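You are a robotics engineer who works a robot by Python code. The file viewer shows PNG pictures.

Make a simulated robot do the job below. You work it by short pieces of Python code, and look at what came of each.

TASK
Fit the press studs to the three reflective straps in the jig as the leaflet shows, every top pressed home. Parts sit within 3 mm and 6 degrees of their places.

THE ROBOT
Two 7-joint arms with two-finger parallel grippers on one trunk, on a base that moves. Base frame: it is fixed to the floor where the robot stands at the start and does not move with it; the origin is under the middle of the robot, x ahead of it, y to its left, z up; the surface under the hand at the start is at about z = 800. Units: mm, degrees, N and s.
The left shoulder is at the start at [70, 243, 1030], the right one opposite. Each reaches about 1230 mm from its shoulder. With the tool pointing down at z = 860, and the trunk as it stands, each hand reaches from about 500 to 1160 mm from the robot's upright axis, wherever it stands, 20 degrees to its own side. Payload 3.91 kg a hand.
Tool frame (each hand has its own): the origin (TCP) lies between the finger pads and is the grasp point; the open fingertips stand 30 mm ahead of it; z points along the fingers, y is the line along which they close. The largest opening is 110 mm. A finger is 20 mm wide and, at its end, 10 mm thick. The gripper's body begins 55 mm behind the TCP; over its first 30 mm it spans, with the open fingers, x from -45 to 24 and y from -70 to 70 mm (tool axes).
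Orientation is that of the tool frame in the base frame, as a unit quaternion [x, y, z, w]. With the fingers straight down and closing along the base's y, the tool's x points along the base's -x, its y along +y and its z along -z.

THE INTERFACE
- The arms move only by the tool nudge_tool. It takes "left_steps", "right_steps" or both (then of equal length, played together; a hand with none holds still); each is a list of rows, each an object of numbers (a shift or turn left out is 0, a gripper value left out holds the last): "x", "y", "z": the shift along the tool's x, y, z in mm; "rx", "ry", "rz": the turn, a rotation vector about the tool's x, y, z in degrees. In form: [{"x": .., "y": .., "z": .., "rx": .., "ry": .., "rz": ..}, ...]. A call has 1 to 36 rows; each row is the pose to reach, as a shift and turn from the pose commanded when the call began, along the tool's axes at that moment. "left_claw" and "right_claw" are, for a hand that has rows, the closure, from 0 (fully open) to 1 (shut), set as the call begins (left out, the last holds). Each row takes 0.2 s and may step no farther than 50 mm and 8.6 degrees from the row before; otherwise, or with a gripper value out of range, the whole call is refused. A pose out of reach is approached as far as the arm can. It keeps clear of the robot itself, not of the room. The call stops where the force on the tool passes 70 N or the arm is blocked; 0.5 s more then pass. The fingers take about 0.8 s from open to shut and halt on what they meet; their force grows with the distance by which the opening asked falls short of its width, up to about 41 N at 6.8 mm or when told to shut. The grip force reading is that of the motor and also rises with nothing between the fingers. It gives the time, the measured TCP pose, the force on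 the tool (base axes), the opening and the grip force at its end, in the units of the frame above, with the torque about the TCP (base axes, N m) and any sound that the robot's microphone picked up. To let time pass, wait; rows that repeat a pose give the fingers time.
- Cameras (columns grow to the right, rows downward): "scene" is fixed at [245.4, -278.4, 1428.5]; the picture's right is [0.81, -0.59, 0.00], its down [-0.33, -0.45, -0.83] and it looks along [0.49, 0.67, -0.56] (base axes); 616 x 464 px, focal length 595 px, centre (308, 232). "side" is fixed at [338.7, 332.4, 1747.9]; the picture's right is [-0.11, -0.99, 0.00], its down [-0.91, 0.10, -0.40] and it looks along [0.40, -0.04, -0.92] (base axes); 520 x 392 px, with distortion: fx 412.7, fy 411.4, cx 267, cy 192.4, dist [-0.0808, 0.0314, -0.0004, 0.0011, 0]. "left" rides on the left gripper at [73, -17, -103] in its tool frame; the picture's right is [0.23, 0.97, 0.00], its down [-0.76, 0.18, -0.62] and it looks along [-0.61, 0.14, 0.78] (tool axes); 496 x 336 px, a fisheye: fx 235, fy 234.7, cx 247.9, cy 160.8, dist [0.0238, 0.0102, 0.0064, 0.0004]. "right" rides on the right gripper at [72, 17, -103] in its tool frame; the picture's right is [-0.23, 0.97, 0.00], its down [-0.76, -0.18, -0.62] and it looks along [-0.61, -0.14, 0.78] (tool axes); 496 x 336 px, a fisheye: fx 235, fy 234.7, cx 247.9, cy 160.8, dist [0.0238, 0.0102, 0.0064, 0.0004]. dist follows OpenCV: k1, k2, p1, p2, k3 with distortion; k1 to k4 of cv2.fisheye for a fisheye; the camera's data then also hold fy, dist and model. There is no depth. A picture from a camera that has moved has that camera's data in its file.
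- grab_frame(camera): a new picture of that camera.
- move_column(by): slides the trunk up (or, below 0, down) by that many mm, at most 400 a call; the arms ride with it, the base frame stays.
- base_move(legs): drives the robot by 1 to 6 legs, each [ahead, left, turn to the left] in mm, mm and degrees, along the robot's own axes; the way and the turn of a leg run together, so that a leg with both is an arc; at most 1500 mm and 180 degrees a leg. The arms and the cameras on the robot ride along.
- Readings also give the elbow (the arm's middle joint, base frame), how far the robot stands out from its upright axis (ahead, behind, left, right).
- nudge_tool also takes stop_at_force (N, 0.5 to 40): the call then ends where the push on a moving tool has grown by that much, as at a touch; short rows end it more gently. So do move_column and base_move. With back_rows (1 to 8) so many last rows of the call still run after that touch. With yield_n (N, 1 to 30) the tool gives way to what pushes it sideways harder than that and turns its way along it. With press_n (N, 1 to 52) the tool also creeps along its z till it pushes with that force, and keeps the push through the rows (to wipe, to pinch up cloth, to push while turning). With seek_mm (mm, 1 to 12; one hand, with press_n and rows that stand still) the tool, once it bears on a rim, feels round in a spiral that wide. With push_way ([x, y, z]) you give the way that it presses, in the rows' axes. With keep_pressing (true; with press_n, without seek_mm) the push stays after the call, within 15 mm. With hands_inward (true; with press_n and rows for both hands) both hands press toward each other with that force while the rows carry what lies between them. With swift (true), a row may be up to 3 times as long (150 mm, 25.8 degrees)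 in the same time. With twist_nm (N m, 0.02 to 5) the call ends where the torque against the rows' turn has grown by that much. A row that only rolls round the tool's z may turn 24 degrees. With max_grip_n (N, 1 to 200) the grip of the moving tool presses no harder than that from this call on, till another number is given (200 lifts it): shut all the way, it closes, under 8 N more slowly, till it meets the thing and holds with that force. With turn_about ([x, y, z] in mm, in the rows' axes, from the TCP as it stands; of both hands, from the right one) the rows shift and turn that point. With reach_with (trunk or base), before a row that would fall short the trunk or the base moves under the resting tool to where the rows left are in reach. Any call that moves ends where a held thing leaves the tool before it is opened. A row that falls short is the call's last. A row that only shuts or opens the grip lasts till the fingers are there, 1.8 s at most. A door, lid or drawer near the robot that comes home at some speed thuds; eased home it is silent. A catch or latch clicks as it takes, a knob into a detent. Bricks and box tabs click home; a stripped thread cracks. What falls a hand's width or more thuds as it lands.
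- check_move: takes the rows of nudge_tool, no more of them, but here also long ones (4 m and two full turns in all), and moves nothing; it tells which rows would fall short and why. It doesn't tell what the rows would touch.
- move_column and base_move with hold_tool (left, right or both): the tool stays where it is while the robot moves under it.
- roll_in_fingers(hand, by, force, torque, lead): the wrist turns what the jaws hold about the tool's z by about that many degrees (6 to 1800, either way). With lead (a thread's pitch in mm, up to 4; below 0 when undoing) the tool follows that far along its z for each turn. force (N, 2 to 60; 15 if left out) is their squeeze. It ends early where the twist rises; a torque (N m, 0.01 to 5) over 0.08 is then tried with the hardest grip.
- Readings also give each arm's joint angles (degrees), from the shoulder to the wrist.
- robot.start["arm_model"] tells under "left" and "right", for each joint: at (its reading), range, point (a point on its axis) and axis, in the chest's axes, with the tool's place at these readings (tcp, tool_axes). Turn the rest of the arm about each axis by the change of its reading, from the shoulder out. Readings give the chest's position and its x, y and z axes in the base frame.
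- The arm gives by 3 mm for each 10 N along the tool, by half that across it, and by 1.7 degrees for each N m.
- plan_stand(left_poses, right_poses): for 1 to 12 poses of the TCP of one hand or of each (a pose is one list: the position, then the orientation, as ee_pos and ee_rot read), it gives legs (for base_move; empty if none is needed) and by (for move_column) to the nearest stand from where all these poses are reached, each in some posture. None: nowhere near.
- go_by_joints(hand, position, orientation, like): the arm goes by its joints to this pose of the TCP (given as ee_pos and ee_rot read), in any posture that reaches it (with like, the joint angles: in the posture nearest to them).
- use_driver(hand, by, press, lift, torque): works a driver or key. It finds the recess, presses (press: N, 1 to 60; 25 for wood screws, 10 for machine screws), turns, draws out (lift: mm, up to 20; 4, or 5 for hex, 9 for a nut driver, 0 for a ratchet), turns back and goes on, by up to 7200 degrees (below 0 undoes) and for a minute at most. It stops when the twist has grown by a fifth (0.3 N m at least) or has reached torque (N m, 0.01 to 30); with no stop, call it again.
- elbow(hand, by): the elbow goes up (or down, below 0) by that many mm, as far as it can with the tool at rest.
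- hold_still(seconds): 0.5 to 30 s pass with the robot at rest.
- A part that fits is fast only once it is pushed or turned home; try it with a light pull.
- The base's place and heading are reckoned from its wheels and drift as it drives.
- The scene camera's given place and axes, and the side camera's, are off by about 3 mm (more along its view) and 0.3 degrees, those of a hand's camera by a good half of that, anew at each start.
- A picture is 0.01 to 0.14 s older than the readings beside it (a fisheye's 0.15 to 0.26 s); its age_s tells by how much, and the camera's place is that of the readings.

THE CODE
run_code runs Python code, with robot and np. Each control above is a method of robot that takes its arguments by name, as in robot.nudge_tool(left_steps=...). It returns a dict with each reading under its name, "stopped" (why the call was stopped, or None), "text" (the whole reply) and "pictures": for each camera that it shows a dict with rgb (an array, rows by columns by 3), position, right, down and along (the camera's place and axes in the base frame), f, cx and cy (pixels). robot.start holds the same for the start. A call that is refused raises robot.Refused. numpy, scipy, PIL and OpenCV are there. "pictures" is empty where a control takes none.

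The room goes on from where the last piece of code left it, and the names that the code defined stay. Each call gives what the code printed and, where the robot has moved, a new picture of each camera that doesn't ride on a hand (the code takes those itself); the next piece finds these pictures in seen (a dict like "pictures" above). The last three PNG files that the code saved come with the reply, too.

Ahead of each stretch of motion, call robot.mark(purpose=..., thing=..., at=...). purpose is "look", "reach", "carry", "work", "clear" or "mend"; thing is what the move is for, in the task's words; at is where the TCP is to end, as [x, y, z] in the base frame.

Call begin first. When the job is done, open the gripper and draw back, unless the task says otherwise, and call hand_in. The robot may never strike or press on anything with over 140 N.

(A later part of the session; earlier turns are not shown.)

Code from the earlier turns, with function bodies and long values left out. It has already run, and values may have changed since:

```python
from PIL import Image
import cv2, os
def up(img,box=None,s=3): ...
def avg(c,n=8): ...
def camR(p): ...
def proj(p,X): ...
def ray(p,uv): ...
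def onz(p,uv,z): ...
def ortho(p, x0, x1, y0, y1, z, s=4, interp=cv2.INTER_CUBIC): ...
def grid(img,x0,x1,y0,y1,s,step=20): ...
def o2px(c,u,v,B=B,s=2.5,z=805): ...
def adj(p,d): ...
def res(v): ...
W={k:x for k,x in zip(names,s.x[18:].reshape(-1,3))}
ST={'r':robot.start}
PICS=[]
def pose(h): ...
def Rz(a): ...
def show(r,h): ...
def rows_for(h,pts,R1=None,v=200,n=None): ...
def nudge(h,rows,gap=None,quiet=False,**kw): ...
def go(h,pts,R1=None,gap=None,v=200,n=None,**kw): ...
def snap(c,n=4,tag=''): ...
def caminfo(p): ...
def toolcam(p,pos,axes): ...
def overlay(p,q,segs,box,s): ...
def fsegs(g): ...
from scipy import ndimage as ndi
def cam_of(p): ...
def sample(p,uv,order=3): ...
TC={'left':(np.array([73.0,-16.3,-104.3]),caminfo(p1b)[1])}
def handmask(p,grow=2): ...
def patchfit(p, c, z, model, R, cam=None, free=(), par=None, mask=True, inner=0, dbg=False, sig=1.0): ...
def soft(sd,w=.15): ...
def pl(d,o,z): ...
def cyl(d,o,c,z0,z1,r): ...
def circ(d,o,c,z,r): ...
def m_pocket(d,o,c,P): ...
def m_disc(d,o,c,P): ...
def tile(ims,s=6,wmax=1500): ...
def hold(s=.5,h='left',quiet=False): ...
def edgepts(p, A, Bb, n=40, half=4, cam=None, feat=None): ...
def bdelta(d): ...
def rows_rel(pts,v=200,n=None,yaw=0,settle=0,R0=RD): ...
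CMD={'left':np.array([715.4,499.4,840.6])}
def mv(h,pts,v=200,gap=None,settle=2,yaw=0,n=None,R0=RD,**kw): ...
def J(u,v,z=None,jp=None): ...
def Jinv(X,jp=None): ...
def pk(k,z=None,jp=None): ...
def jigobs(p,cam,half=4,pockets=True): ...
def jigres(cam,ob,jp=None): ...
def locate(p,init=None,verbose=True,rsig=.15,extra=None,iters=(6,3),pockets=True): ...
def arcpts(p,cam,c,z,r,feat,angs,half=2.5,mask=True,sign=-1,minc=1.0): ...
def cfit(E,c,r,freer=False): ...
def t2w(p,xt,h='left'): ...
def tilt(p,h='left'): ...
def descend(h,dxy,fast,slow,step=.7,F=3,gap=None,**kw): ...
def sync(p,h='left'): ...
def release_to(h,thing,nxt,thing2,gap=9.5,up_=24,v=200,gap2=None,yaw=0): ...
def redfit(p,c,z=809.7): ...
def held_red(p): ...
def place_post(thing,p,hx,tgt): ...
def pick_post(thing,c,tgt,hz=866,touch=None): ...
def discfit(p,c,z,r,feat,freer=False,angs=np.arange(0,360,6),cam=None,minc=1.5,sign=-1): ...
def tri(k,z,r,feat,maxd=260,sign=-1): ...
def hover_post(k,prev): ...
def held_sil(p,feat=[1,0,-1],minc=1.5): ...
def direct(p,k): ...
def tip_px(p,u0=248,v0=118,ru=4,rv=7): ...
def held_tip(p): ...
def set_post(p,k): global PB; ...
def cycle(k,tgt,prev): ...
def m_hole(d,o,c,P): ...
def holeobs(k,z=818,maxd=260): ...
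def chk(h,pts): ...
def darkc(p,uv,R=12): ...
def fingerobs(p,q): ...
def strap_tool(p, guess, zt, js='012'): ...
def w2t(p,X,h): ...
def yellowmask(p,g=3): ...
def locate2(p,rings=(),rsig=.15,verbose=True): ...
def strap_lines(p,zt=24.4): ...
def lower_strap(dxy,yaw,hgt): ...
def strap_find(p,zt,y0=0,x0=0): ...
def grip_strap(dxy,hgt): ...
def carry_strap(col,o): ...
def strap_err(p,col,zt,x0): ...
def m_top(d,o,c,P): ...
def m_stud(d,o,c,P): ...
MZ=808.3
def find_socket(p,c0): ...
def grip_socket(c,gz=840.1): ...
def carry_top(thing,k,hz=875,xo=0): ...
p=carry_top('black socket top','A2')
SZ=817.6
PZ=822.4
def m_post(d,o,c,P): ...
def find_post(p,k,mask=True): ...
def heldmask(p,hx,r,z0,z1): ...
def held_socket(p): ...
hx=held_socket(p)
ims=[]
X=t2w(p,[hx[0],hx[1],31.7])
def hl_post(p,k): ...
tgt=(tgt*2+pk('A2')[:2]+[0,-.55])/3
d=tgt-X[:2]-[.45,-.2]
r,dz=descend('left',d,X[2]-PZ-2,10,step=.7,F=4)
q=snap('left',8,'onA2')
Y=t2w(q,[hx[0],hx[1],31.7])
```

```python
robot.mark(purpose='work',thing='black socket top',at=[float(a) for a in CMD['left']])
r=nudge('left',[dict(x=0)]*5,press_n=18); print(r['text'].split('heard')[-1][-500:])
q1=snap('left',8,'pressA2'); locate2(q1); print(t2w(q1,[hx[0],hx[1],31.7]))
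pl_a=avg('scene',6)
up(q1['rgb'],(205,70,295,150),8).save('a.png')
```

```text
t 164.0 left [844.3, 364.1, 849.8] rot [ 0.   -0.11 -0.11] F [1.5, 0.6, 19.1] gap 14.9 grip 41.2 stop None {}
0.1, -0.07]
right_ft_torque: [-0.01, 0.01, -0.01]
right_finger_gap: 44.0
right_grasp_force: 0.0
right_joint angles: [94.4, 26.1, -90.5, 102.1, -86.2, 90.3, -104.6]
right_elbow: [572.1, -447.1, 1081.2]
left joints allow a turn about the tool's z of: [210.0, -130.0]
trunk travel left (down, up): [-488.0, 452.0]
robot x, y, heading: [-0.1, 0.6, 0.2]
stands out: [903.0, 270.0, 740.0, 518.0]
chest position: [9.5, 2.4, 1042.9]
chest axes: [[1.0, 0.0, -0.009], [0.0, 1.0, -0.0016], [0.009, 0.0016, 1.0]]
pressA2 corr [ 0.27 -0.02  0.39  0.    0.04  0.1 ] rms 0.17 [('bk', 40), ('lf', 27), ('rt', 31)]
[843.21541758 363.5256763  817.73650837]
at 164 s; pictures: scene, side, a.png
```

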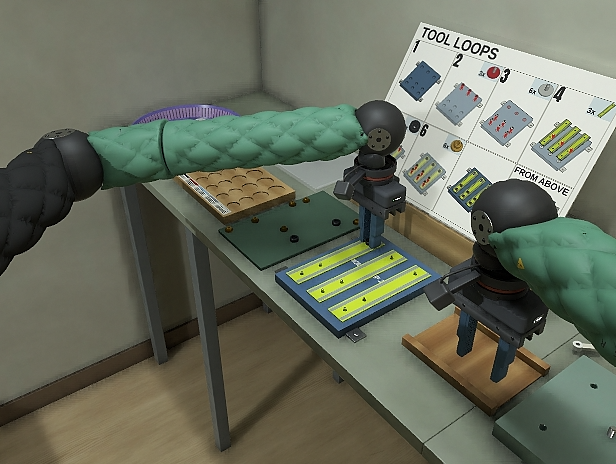

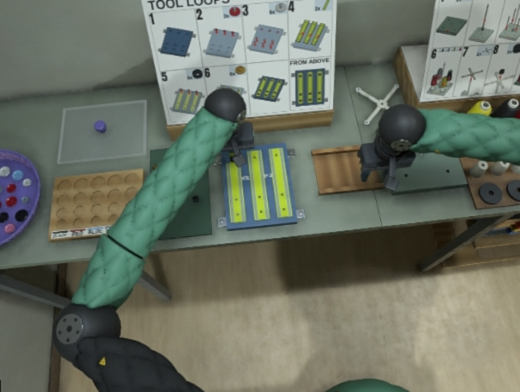

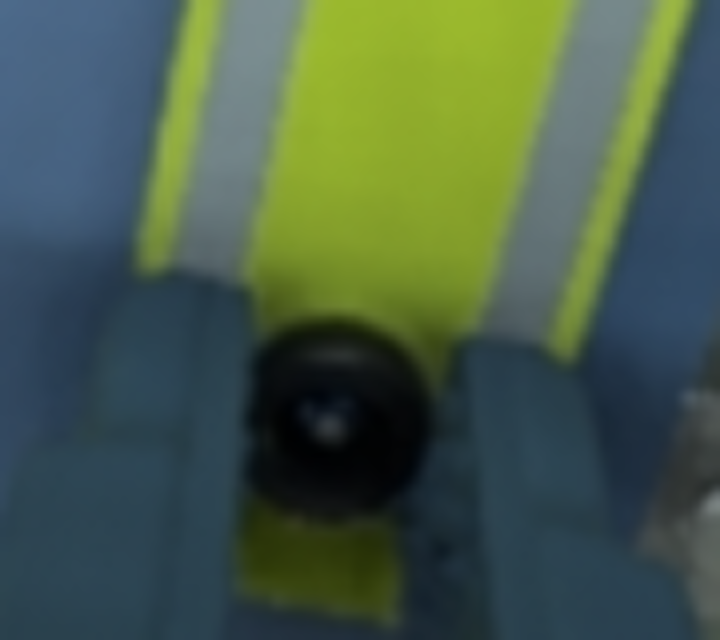

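```python
r=nudge('left',[bdelta([0,0,.9]),bdelta([0,0,1.8])]+[bdelta([0,0,1.8])]*2)
q2=snap('left',8,'pullA2'); locate2(q2); print(t2w(q2,[hx[0],hx[1],31.7]))
def strap_in_tool(p,x0=12,x1=40,zt=31.7):
    qt=toolcam(p,*TC['left']); pp=dict(p); ys=[]
    for y in(-9.4,9.4):
        e=edgepts(pp,[x0,y,zt],[x1,y,zt],20,4,qt,feat=[0,1,-1]); ys.append(np.mean(onz(qt,e,zt)[:,1]))
    w=ys[1]-ys[0]; return round(w,3),round((ys[0]+ys[1])/2,2)
print([strap_in_tool(a) for a in(q,q1,q2)])
Image.fromarray(np.hstack([np.array(up(a['rgb'],(195,60,305,160),6)) for a in(q1,q2)])).save('a.png')
```

```text
t 164.9 left [844.5, 364.0, 849.8] rot [ 0.11  0.   -0.11] F [-0.2, 2.6, 15.4] gap 14.9 grip 41.7 stop None {}
pullA2 corr [-0.89  0.71 -1.37  0.01  0.04  0.12] rms 0.19 [('bk', 41), ('lf', 27), ('rt', 31)]
[843.59623167 363.61580701 817.47915127]
[(np.float64(18.855), np.float64(0.45)), (np.float64(18.948), np.float64(0.42)), (np.float64(18.923), np.float64(0.37))]
at 165 s; pictures: scene, side, a.png
```

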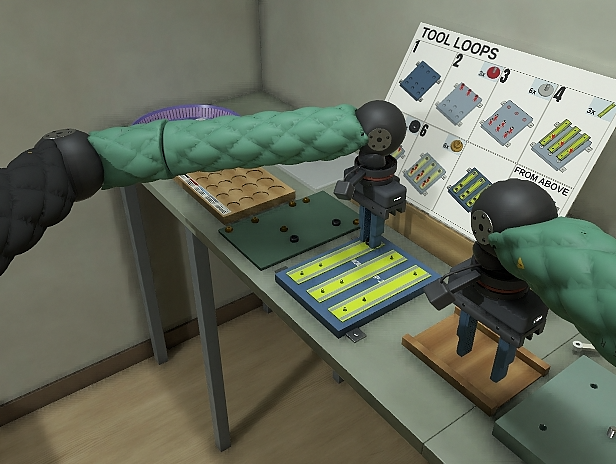

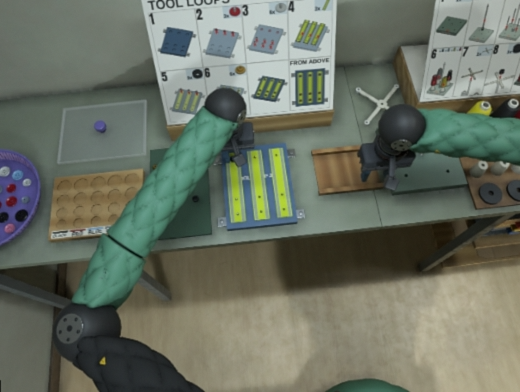

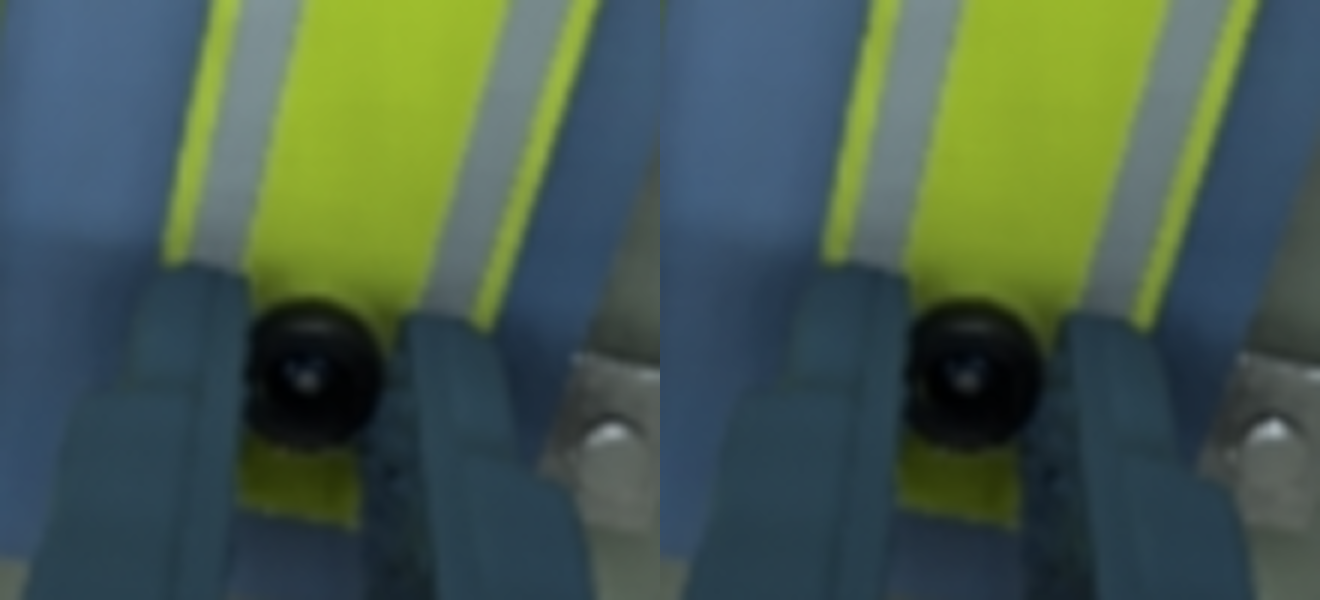

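```python
r=nudge('left',[bdelta([0,0,2.5]),bdelta([0,0,5]),bdelta([0,0,6.5])]+[bdelta([0,0,6.5])]*2)
q3=snap('left',8,'pullA2'); locate2(q3); print(t2w(q3,[hx[0],hx[1],31.7]))
print([strap_in_tool(a) for a in(q,q1,q2,q3)])
Image.fromarray(np.hstack([np.array(up(a['rgb'],(195,60,305,160),6)) for a in(q1,q3)])).save('a.png')
```

```text
t 166.0 left [844.4, 364.0, 850.1] rot [ 0.11  0.   -0.11] F [4.1, 0.4, 1.8] gap 14.9 grip 41.5 stop None {}
pullA2 corr [-0.87  0.6  -1.32  0.04  0.06  0.12] rms 0.2 [('bk', 41), ('lf', 27), ('rt', 31)]
[843.52700533 363.60490263 817.8328199 ]
[(np.float64(18.855), np.float64(0.45)), (np.float64(18.948), np.float64(0.42)), (np.float64(18.923), np.float64(0.37)), (np.float64(18.884), np.float64(0.3))]
at 166 s; pictures: scene, side, a.png
```

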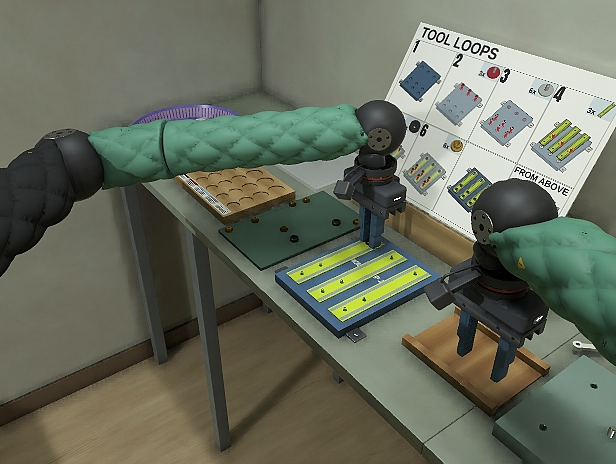

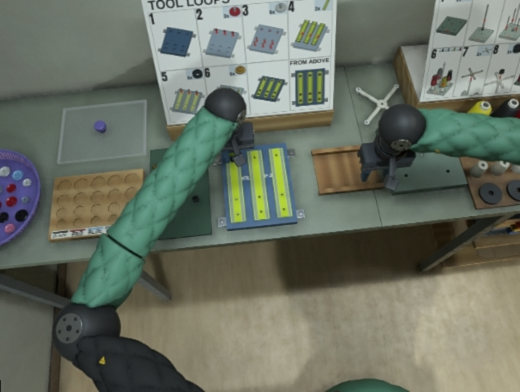

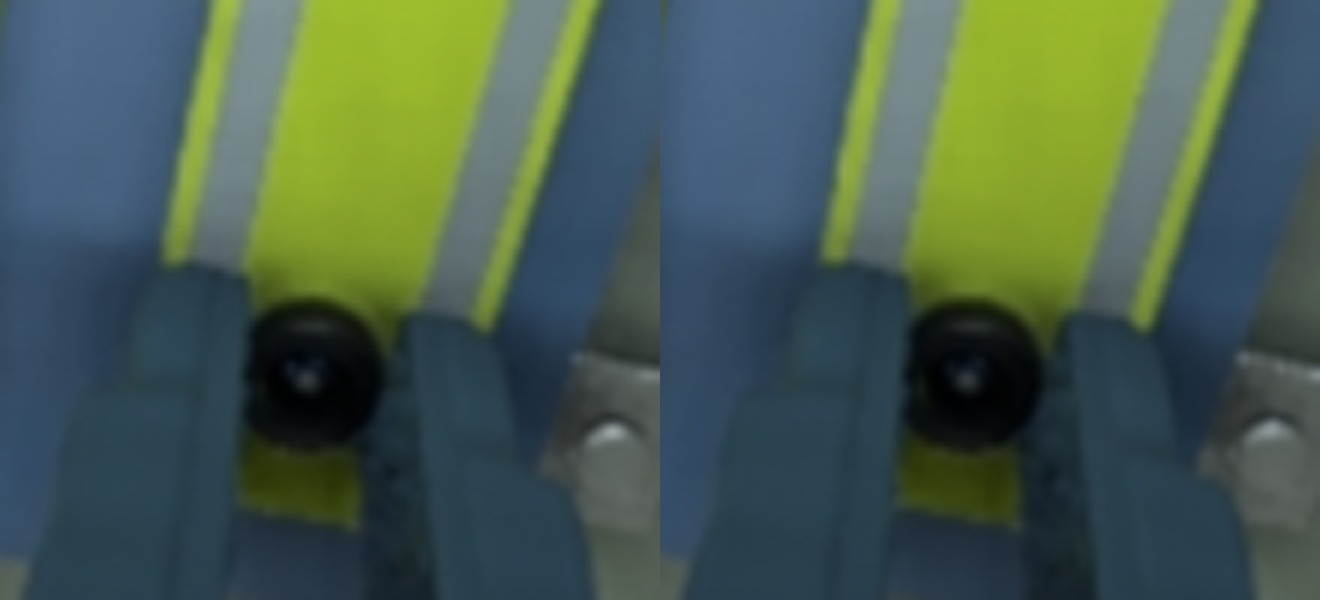

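```python
r=nudge('left',[bdelta([0,0,1.2]),bdelta([0,0,2.4])]+[bdelta([0,0,2.4])]*2)
q4=snap('left',8,'pullA2'); locate2(q4); print(t2w(q4,[hx[0],hx[1],31.7]))
print([strap_in_tool(a) for a in(q,q1,q2,q3,q4)])
Image.fromarray(np.hstack([np.array(up(a['rgb'],(195,60,305,160),6)) for a in(q3,q4)])).save('a.png')
```

```text
t 166.9 left [843.4, 364.1, 850.7] rot [ 0.11 -0.11 -0.11] F [4.2, -0.5, -1.8] gap 14.9 grip 41.2 stop None {}
pullA2 corr [-0.15 -1.41 -0.61 -0.    0.04  0.1 ] rms 0.17 [('bk', 41), ('lf', 27), ('rt', 31)]
[843.36296124 363.69469983 818.51667328]
[(np.float64(18.855), np.float64(0.45)), (np.float64(18.948), np.float64(0.42)), (np.float64(18.923), np.float64(0.37)), (np.float64(18.884), np.float64(0.3)), (np.float64(18.875), np.float64(0.23))]
at 167 s; pictures: scene, side, a.png
```

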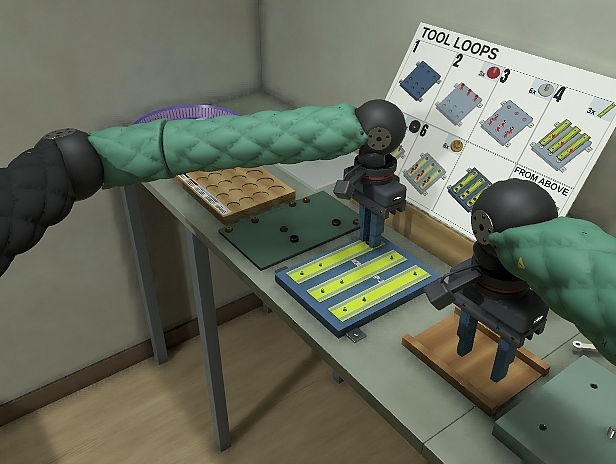

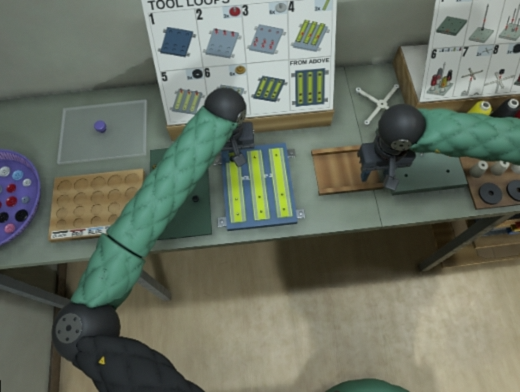

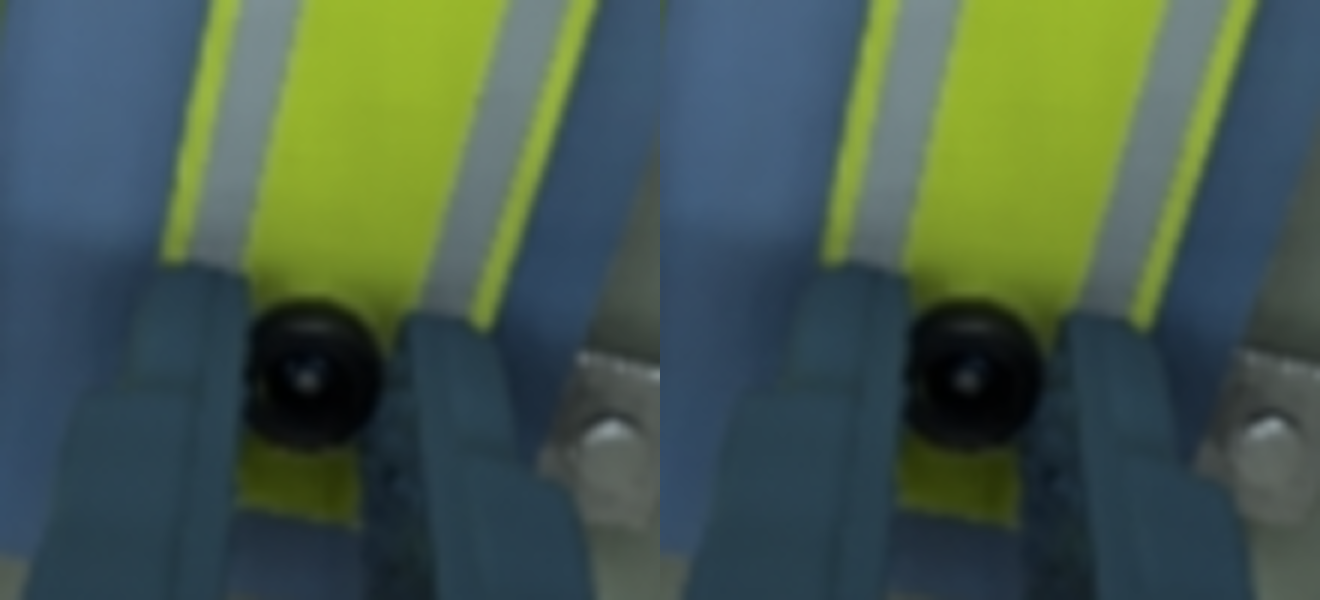

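```python
sync(q4)
def leave_top(thing,nxt,thing2,gap):
    c=CMD['left'].copy()
    robot.mark(purpose='clear',thing=thing,at=[float(c[0]),float(c[1]),float(c[2]+22)])
    nudge('left',[bdelta([0,0,-.8])]*2,gap=gap,quiet=True); CMD['left'][2]-=.8
    robot.mark(purpose='reach',thing=thing2,at=[float(a) for a in nxt])
    mv('left',[[c[0],c[1],874],[nxt[0],nxt[1],874],nxt],v=200)
    p=snap('left',8,'hovTop'); locate2(p); sync(p); return p
p=leave_top('black socket top',[844.6,461.7,858],'black socket top',26.5)
o=find_socket(p,[844.6,461.7])
up(p['rgb'],s=3).save('a.png')
sc=avg('scene',6); up(sc['rgb'],(340,220,450,300),10).save('c.png')
```

```text
true-cmd [-0.22  0.3   0.14] tilt [ 0.11 -0.15  0.03]
t 169.8 left [843.8, 463.3, 861.3] rot [ 0.    0.   -0.11] F [-0.3, 0.4, 0.6] gap 26.8 grip 0.1 stop None {}
hovTop corr [ 0.8  -0.07  0.64 -0.02  0.    0.06] rms 0.13 [('bk', 60), ('lf', 31)]
   true-cmd [-0.84 -0.04  1.51] tilt [-0.02  0.02  0.02]
   socket [844.59 461.61] 4.9 0.97
at 170 s; pictures: scene, side, a.png, c.png
```

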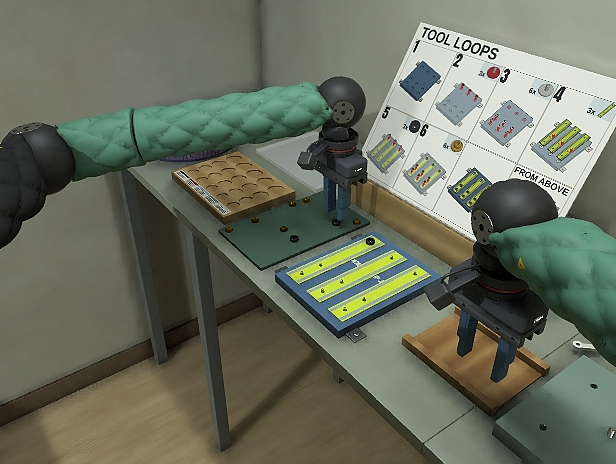

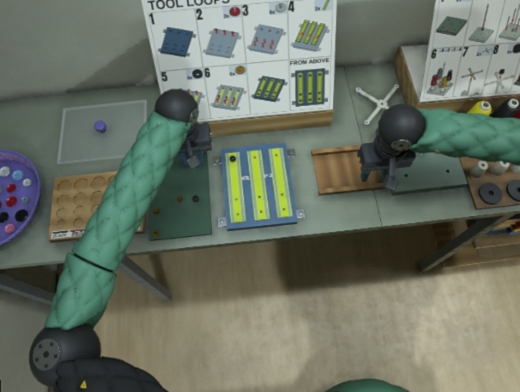

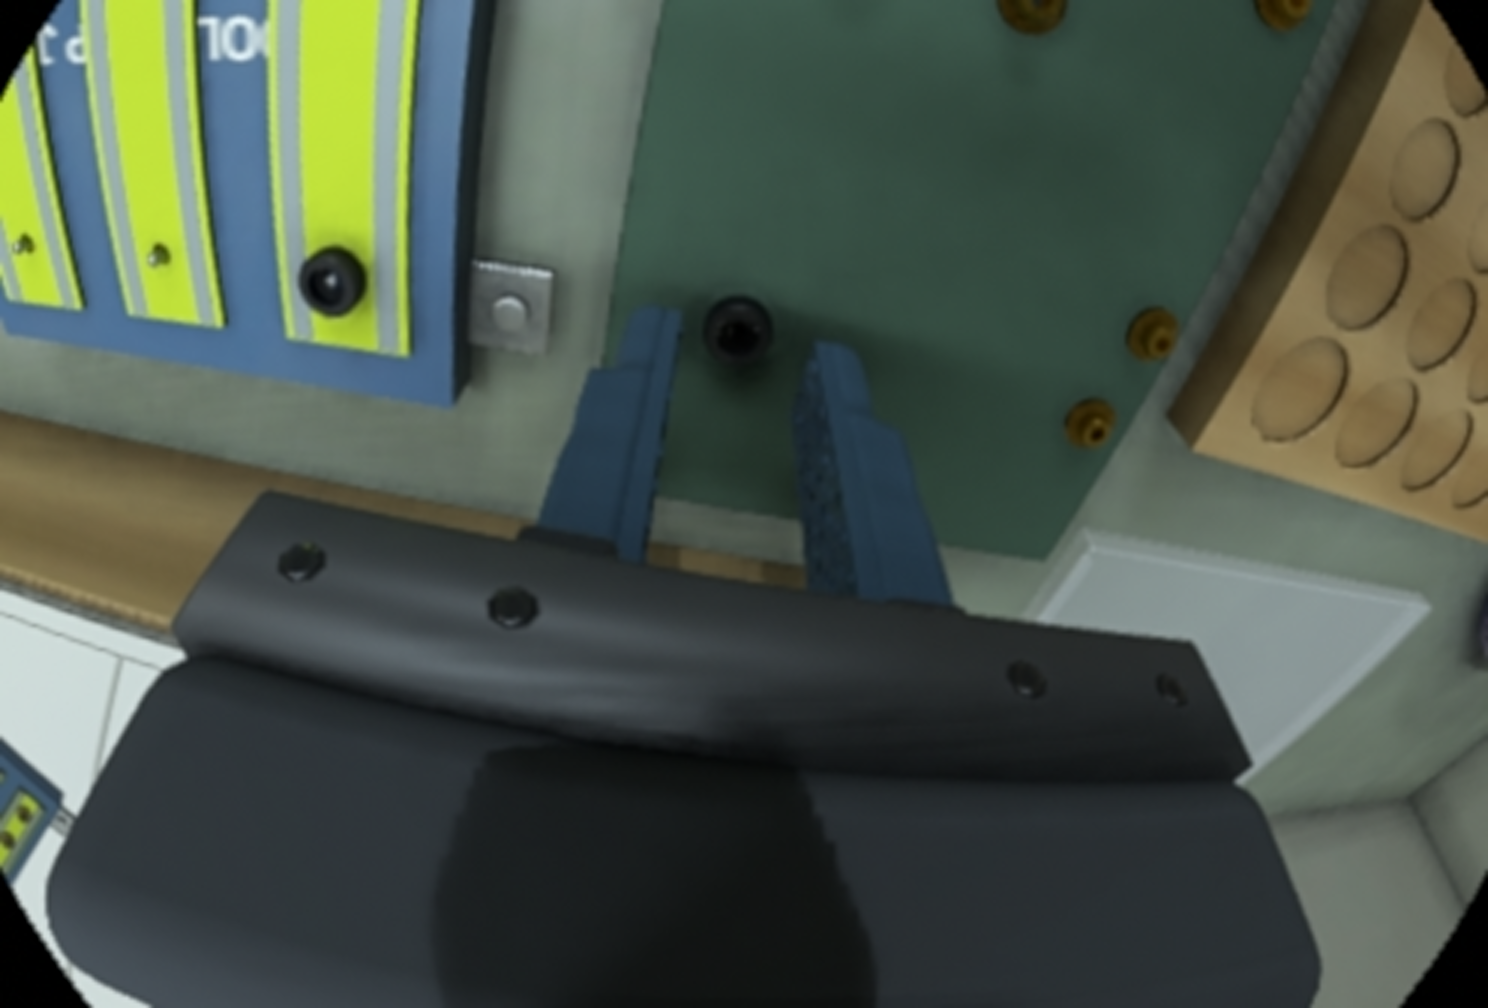

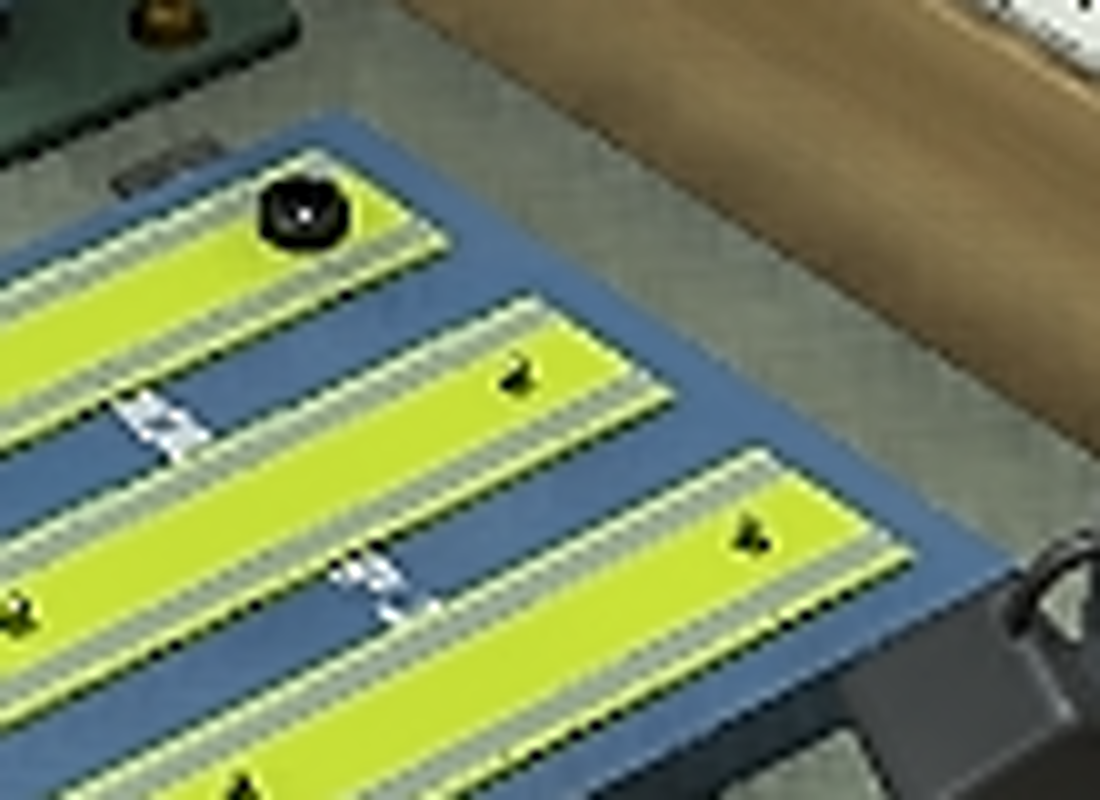

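```python
def press_top(thing,p,k,hx,zb,tgt,drift,F=12):
    X=t2w(p,[hx[0],hx[1],zb]); d=tgt-X[:2]-drift
    robot.mark(purpose='work',thing=thing,at=[float(a) for a in CMD['left']+[d[0],d[1],SZ-X[2]]])
    r,dz=descend('left',d,X[2]-PZ-1.8,16,step=.8,F=F)
    q=snap('left',8,'on'+k); locate2(q); sync(q); Y=t2w(q,[hx[0],hx[1],zb]); print('   asked',np.round(d,2),'bottom z',round(Y[2],2),'off',np.round(Y[:2]-tgt,2),'heard',r.get('heard'))
    return q,r,Y
def pull_check(thing,q,hx,zb,up_=1.8):
    robot.mark(purpose='work',thing=thing,at=[float(a) for a in CMD['left']+[0,0,up_]])
    r=nudge('left',[bdelta([0,0,up_/2])]+[bdelta([0,0,up_])]*3)
    q2=snap('left',8,'pull'); locate2(q2,verbose=False); rise=t2w(q2,[0,0,zb])[2]-t2w(q,[0,0,zb])[2]; CMD['left']=t2w(q2,[0,0,0])
    a,b=strap_in_tool(q,zt=zb),strap_in_tool(q2,zt=zb)
    print('   hand rose',round(rise,2),'strap dropped away by',round((a[0]/b[0]-1)*(zb+104),2),'heard',r.get('heard'))
    return q2
q=grip_socket(o['c'])
p=carry_top('black socket top','B2'); hx=held_socket(p)
t1=hl_post(p,'B2')+[.65,0]; tgt=(t1+pk('B2')[:2]+[.03,-.7])/2
if np.linalg.norm(t1-tgt)<.6 and np.abs(hx[:2]).max()<1.6:
    q,r,Y=press_top('black socket top',p,'B2',hx,31.7,tgt,np.array([.15,-.1]))
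    ims=[p,q]
    if r.get('heard'): ims.append(pull_check('black socket top',q,hx,31.7))
    Image.fromarray(np.hstack([np.array(up(a['rgb'],(205,70,295,150),5)) for a in ims])).save('a.png')
else: up(p['rgb'],(205,70,295,150),12).save('a.png')
```

```text
t 171.3 left [845.9, 463.5, 839.2] rot [ 0.    0.11 -0.11] F [0.6, -1.0, -0.2] gap 22.9 grip 0.1 stop None {}
t 172.1 left [845.4, 463.8, 839.7] rot [0.23 0.   0.  ] F [0.1, -0.1, -0.1] gap 14.8 grip 41.2 stop None {}
gripK corr [0.36 0.33 0.19 0.02 0.01 0.03] rms 0.11 [('bk', 52), ('lf', 31)]
   true-cmd [-0.27  0.95  0.27] tilt [ 0.09 -0.04  0.  ]
t 174.6 left [845.4, 308.6, 874.7] rot [0.23 0.   0.  ] F [-0.1, -0.1, -0.2] gap 14.8 grip 41.1 stop None {}
topB2 corr [-0.65 -0.98 -0.8   0.01 -0.02  0.11] rms 0.16 [('bk', 28), ('lf', 45), ('rt', 31)]
   true-cmd [ 0.61 -1.43 -1.3 ] tilt [ 0.17 -0.12  0.03]
   held by hole [0.93 0.13] 31 near edge [0.82 0.12] 0.43 far edge [1.34 0.31] 0.17
   highlight B2 [-1.11 -0.61] 138.0
t 179.1 left [844.4, 309.4, 850.4] rot [ 0.11 -0.11  0.  ] F [0.8, -0.5, 0.4] gap 14.8 grip 41.1 stop stopped in row 20 (left hand): the force on the tool changed by as much as was asked; the commanded pose now lies on the row's line, as far along as the tool got {'heard': 'snap'}
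   went down about 29.8 cmd [844.6 307.2 843.9]
onB2 corr [-0.11 -1.12 -0.29  0.03  0.01  0.08] rms 0.18 [('bk', 29), ('lf', 46), ('rt', 31)]
   true-cmd [ 0.71 -0.19  6.41] tilt [ 0.17 -0.05  0.03]
   asked [-0.11  0.95] bottom z 818.61 off [ 0.52 -0.1 ] heard snap
t 179.9 left [844.5, 310.3, 850.4] rot [ 0.23 -0.23 -0.11] F [2.5, -0.2, -0.9] gap 14.8 grip 41.0 stop None {}
   hand rose 0.73 strap dropped away by 0.24 heard None
at 180 s; pictures: scene, side, a.png
```

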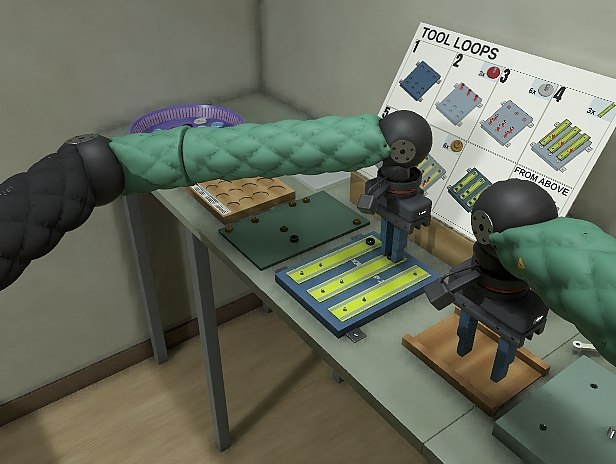

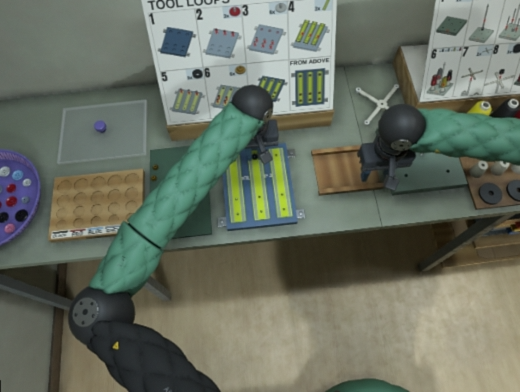

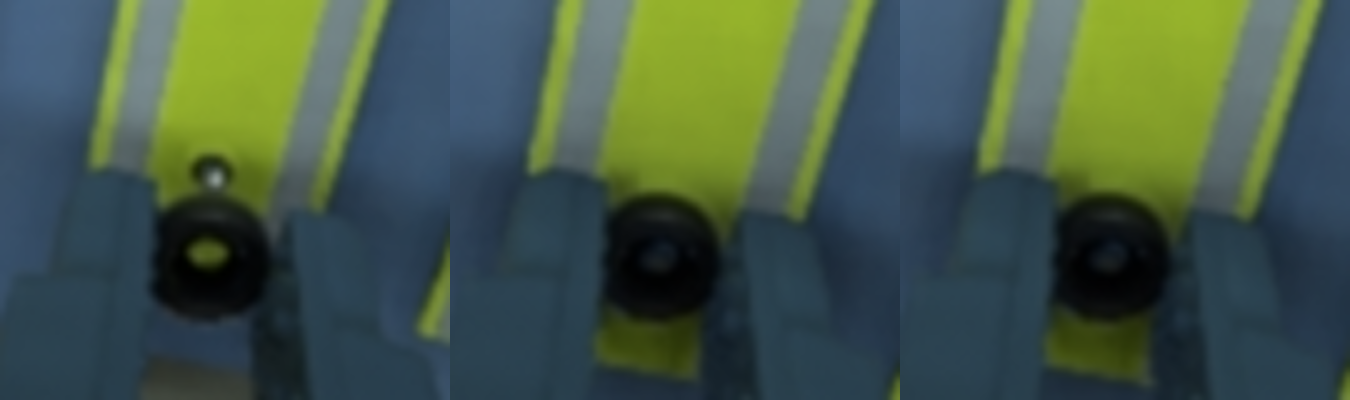

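```python
p=leave_top('black socket top',[748.3,464.3,858],'black socket top',26.5)
o=find_socket(p,[748.3,464.3]); up(p['rgb'],s=2).save('b.png')
assert np.linalg.norm(o['c']-[748.3,464.3])<1.5 and o['rms']<8
q=grip_socket(o['c'])
assert 14<ST['r']['left_finger_gap']<16.5
p=carry_top('black socket top','C2'); hx=held_socket(p)
t1=hl_post(p,'C2')+[.75,0]; tgt=(t1+pk('C2')[:2]+[.3,-.55])/2
if np.linalg.norm(t1-tgt)<.6 and np.abs(hx[:2]).max()<1.6:
    q,r,Y=press_top('black socket top',p,'C2',hx,31.7,tgt,np.array([.25,-.1]))
    ims=[p,q]
    if r.get('heard'): ims.append(pull_check('black socket top',q,hx,31.7,2.2))
    Image.fromarray(np.hstack([np.array(up(a['rgb'],(205,70,295,150),5)) for a in ims])).save('a.png')
else: up(p['rgb'],(205,70,295,150),12).save('a.png')
```

```text
t 183.1 left [747.0, 466.7, 859.0] rot [ 0.11 -0.11 -0.11] F [-0.3, -0.7, -0.1] gap 26.4 grip 0.0 stop None {}
hovTop corr [-0.08 -0.25  0.   -0.    0.02  0.06] rms 0.12 [('bk', 11), ('lf', 42)]
   true-cmd [-1.39  0.68  1.37] tilt [ 0.1  -0.11  0.01]
   socket [747.76 463.82] 3.4 0.92
t 184.6 left [749.0, 466.8, 840.3] rot [0.11 0.   0.  ] F [-0.2, 0.7, -0.6] gap 23.1 grip 0.0 stop None {}
t 185.6 left [749.3, 464.9, 839.3] rot [0. 0. 0.] F [1.0, -0.7, 0.5] gap 15.9 grip 40.4 stop None {}
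gripK corr [ 0.07  0.4  -0.03 -0.    0.03  0.08] rms 0.15 [('bk', 8), ('lf', 37)]
   true-cmd [ 0.81 -0.08  0.23] tilt [ 0.01  0.12 -0.03]
t 188.7 left [844.7, 251.9, 873.7] rot [0. 0. 0.] F [-0.6, 0.0, -0.4] gap 15.9 grip 41.0 stop None {}
topC2 corr [ 0.2  -1.13 -0.49  0.   -0.08  0.1 ] rms 0.18 [('bk', 32), ('lf', 37), ('rt', 27)]
   true-cmd [ 0.68 -0.92 -1.05] tilt [-0.03 -0.04 -0.02]
   held by hole [0.38 0.22] 34 near edge [0.44 0.14] 0.49 far edge [0.7  0.42] 0.07
   highlight C2 [-0.5  -0.89] 132.0
t 193.6 left [845.5, 252.8, 850.0] rot [ 0.   -0.11  0.  ] F [2.6, -1.7, 1.0] gap 15.9 grip 41.5 stop stopped in row 22 (left hand): the force on the tool changed by as much as was asked; the commanded pose now lies on the row's line, as far along as the tool got {'heard': 'snap'}
   went down about 30.9 cmd [844.7 251.1 843.1]
onC2 corr [-0.04 -1.38 -0.03  0.01 -0.02  0.04] rms 0.16 [('bk', 32), ('lf', 27), ('rt', 23)]
   true-cmd [-0.    0.32  6.41] tilt [-0.06 -0.12 -0.01]
   asked [-0.3  0.4] bottom z 817.81 off [-0.21  0.41] heard snap
t 194.4 left [845.2, 252.6, 850.5] rot [-0.11 -0.23 -0.11] F [4.2, -0.4, -1.5] gap 15.9 grip 40.5 stop None {}
   hand rose 0.51 strap dropped away by 0.29 heard None
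at 194 s; pictures: scene, side, b.png, a.png
```

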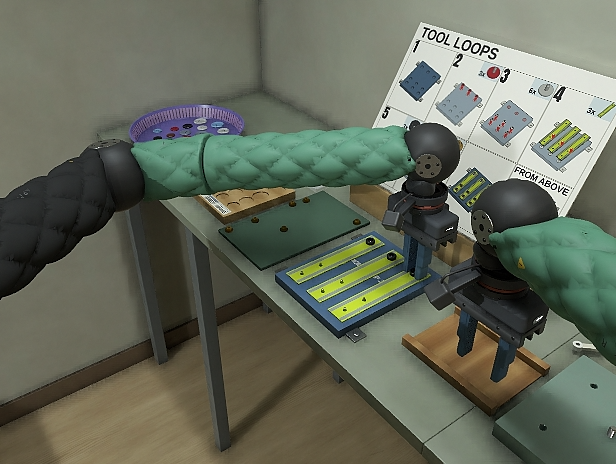

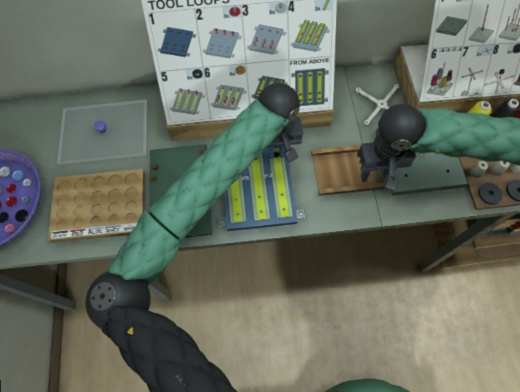

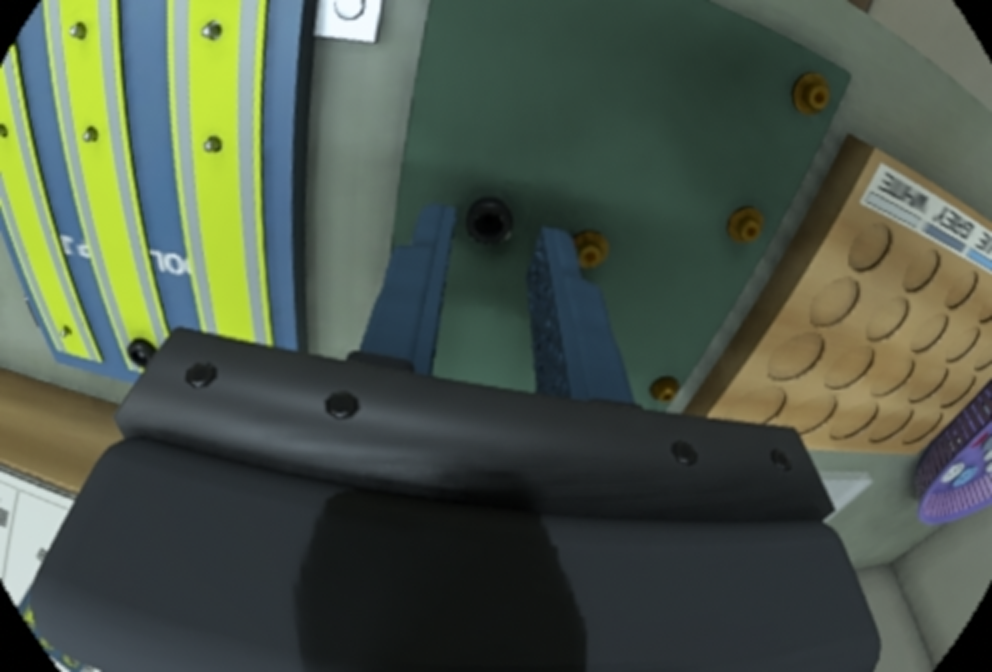

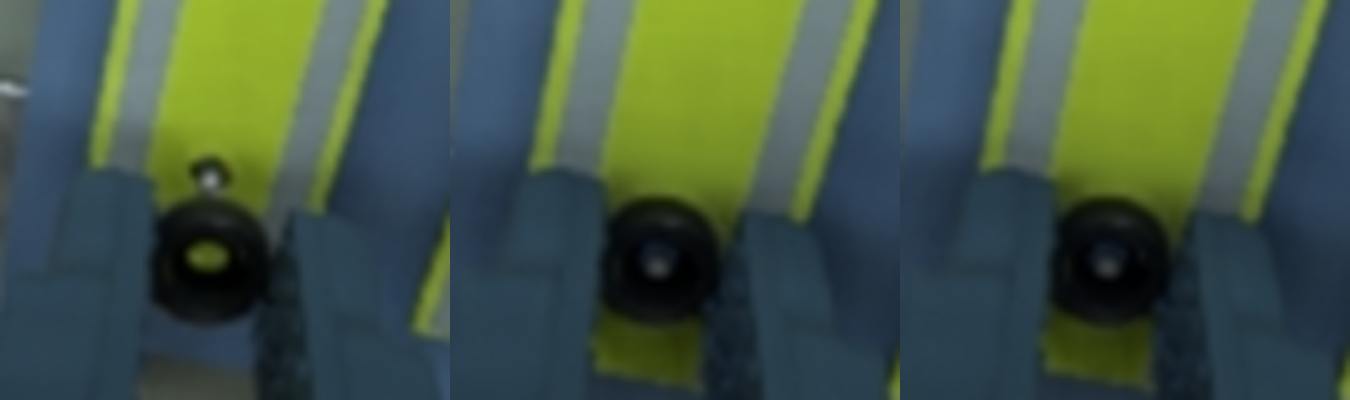

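```python
tags={q['tag']:q for q in PICS if 'fit' in q}
B8=(640,900,530,640)
ims=[grid(ortho(dict(tags[t]['fit'],rgb=tags[t]['rgb']),*B8,z,4),*B8,4,10) for t,z in[('hovS3',803),('hovS2',803),('hovS5',803)]]
Image.fromarray(np.hstack(ims)).save('a.png')
good=[q for q in PICS if 'fit' in q and q['tag'] not in('grip',) and q['cam']=='left']
GP=dict(z0=MZ,t=1.6,h=6.7,r=7.7,rk=4.55,rh=2.05)
G={}
for k in['G1','G2','G3','G4','G5','G6']:
    cs=[]
    for q in sorted(good,key=lambda a:np.linalg.norm(a['fit']['position']-W[k])):
        uv=proj(q['fit'],W[k])[0]
        if not(22<uv[0]<474 and 22<uv[1]<250) or q['_m'][int(uv[1])-14:int(uv[1])+14,int(uv[0])-14:int(uv[0])+14].any(): continue
        o=patchfit(q,W[k][:2]+[0,1],811,m_stud,11,par=GP,sig=.85); cs.append(o['c'])
        if len(cs)>=3: break
    G[k]=np.median(cs,0); print(k,np.round(G[k],2),np.round(np.std(cs,0),2))
```

```text
G1 [667.9  563.64] [0.14 0.33]
G2 [724.55 561.7 ] [0.25 0.36]
G3 [752.01 503.23] [0.03 0.04]
G4 [816.75 568.6 ] [0.22 0.2 ]
G5 [847.41 564.03] [0.22 0.21]
G6 [877.88 441.31] [0.18 0.13]
at 194 s; pictures: a.png
```

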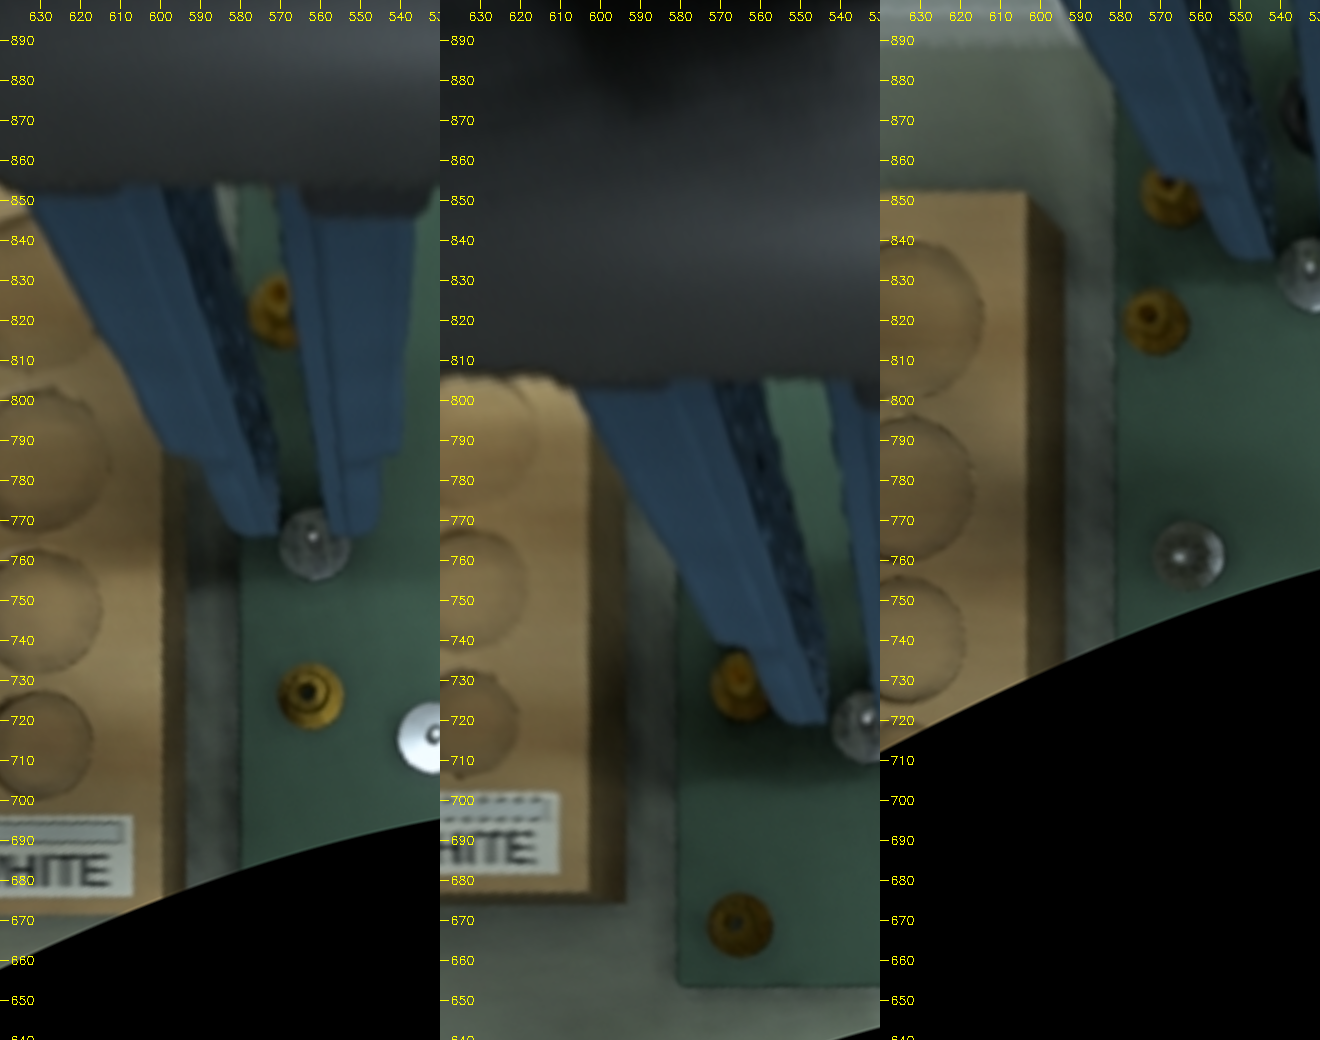

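```python
def find_stud(p,k):
    o=patchfit(p,G[k],811,m_stud,10.5,par=GP,sig=.85,dbg=True); print('   stud',np.round(o['c'],2),'map',np.round(G[k],1),round(o['rms'],1),round(o['vis'],2)); return o
STZ=840.4
def grip_stud(c):
    d=c-CMD['left'][:2]-[.5,0]
    robot.mark(purpose='reach',thing='brass stud top',at=[float(c[0]),float(c[1]),STZ])
    r,dz=descend('left',d,CMD['left'][2]-STZ-1.5,5.6,step=.8,F=2.5,gap=12.5)
    if r['stopped'] is None or abs(r['left_ee_pos'][2]-STZ)>2.8: print('TOUCH?'); return None
    CMD['left']=np.r_[c,STZ]
    r=nudge('left',[bdelta([0,0,.3])]*2,gap=0,max_grip_n=30)
    q=snap('left',8,'gripG'); locate2(q); sync(q); print('   tcp',np.round(CMD['left'],2)); return q
p=leave_top('black socket top',[G['G6'][0],G['G6'][1],857],'brass stud top',22)
o=find_stud(p,'G6'); up(p['rgb'],s=2).save('b.png')
assert np.linalg.norm(o['c']-G['G6'])<1.5 and o['rms']<9
q=grip_stud(o['c'])
up((q or snap('left'))['rgb'],(205,70,295,150),12).save('a.png')
```

```text
t 197.7 left [878.4, 443.1, 858.8] rot [0.23 0.34 0.  ] F [0.1, -0.3, -0.7] gap 21.5 grip 0.0 stop None {}
hovTop corr [ 0.81 -1.    0.65 -0.    0.    0.03] rms 0.13 [('bk', 60), ('lf', 21)]
   true-cmd [0.72 0.82 2.47] tilt [0.15 0.17 0.01]
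   stud [877.9  441.52] map [877.9 441.3] 5.7 0.91
t 199.8 left [878.0, 442.7, 841.0] rot [0.11 0.34 0.  ] F [0.3, -0.1, 0.5] gap 12.4 grip 0.0 stop stopped in row 8 (left hand): the force on the tool changed by as much as was asked; the commanded pose now lies on the row's line, as far along as the tool got {}
   went down about 20.0 cmd [877.4 441.5 839.5]
t 200.6 left [877.4, 442.1, 840.1] rot [ 0.34  0.34 -0.11] F [0.2, -0.6, 0.5] gap 8.6 grip 29.8 stop None {}
gripG corr [-0.62 -0.67 -0.13  0.03  0.02  0.01] rms 0.15 [('bk', 54), ('lf', 22)]
   true-cmd [-1.09 -0.1   0.5 ] tilt [ 0.26  0.11 -0.12]
   tcp [876.81 441.42 840.9 ]
at 201 s; pictures: scene, side, b.png, a.png
```

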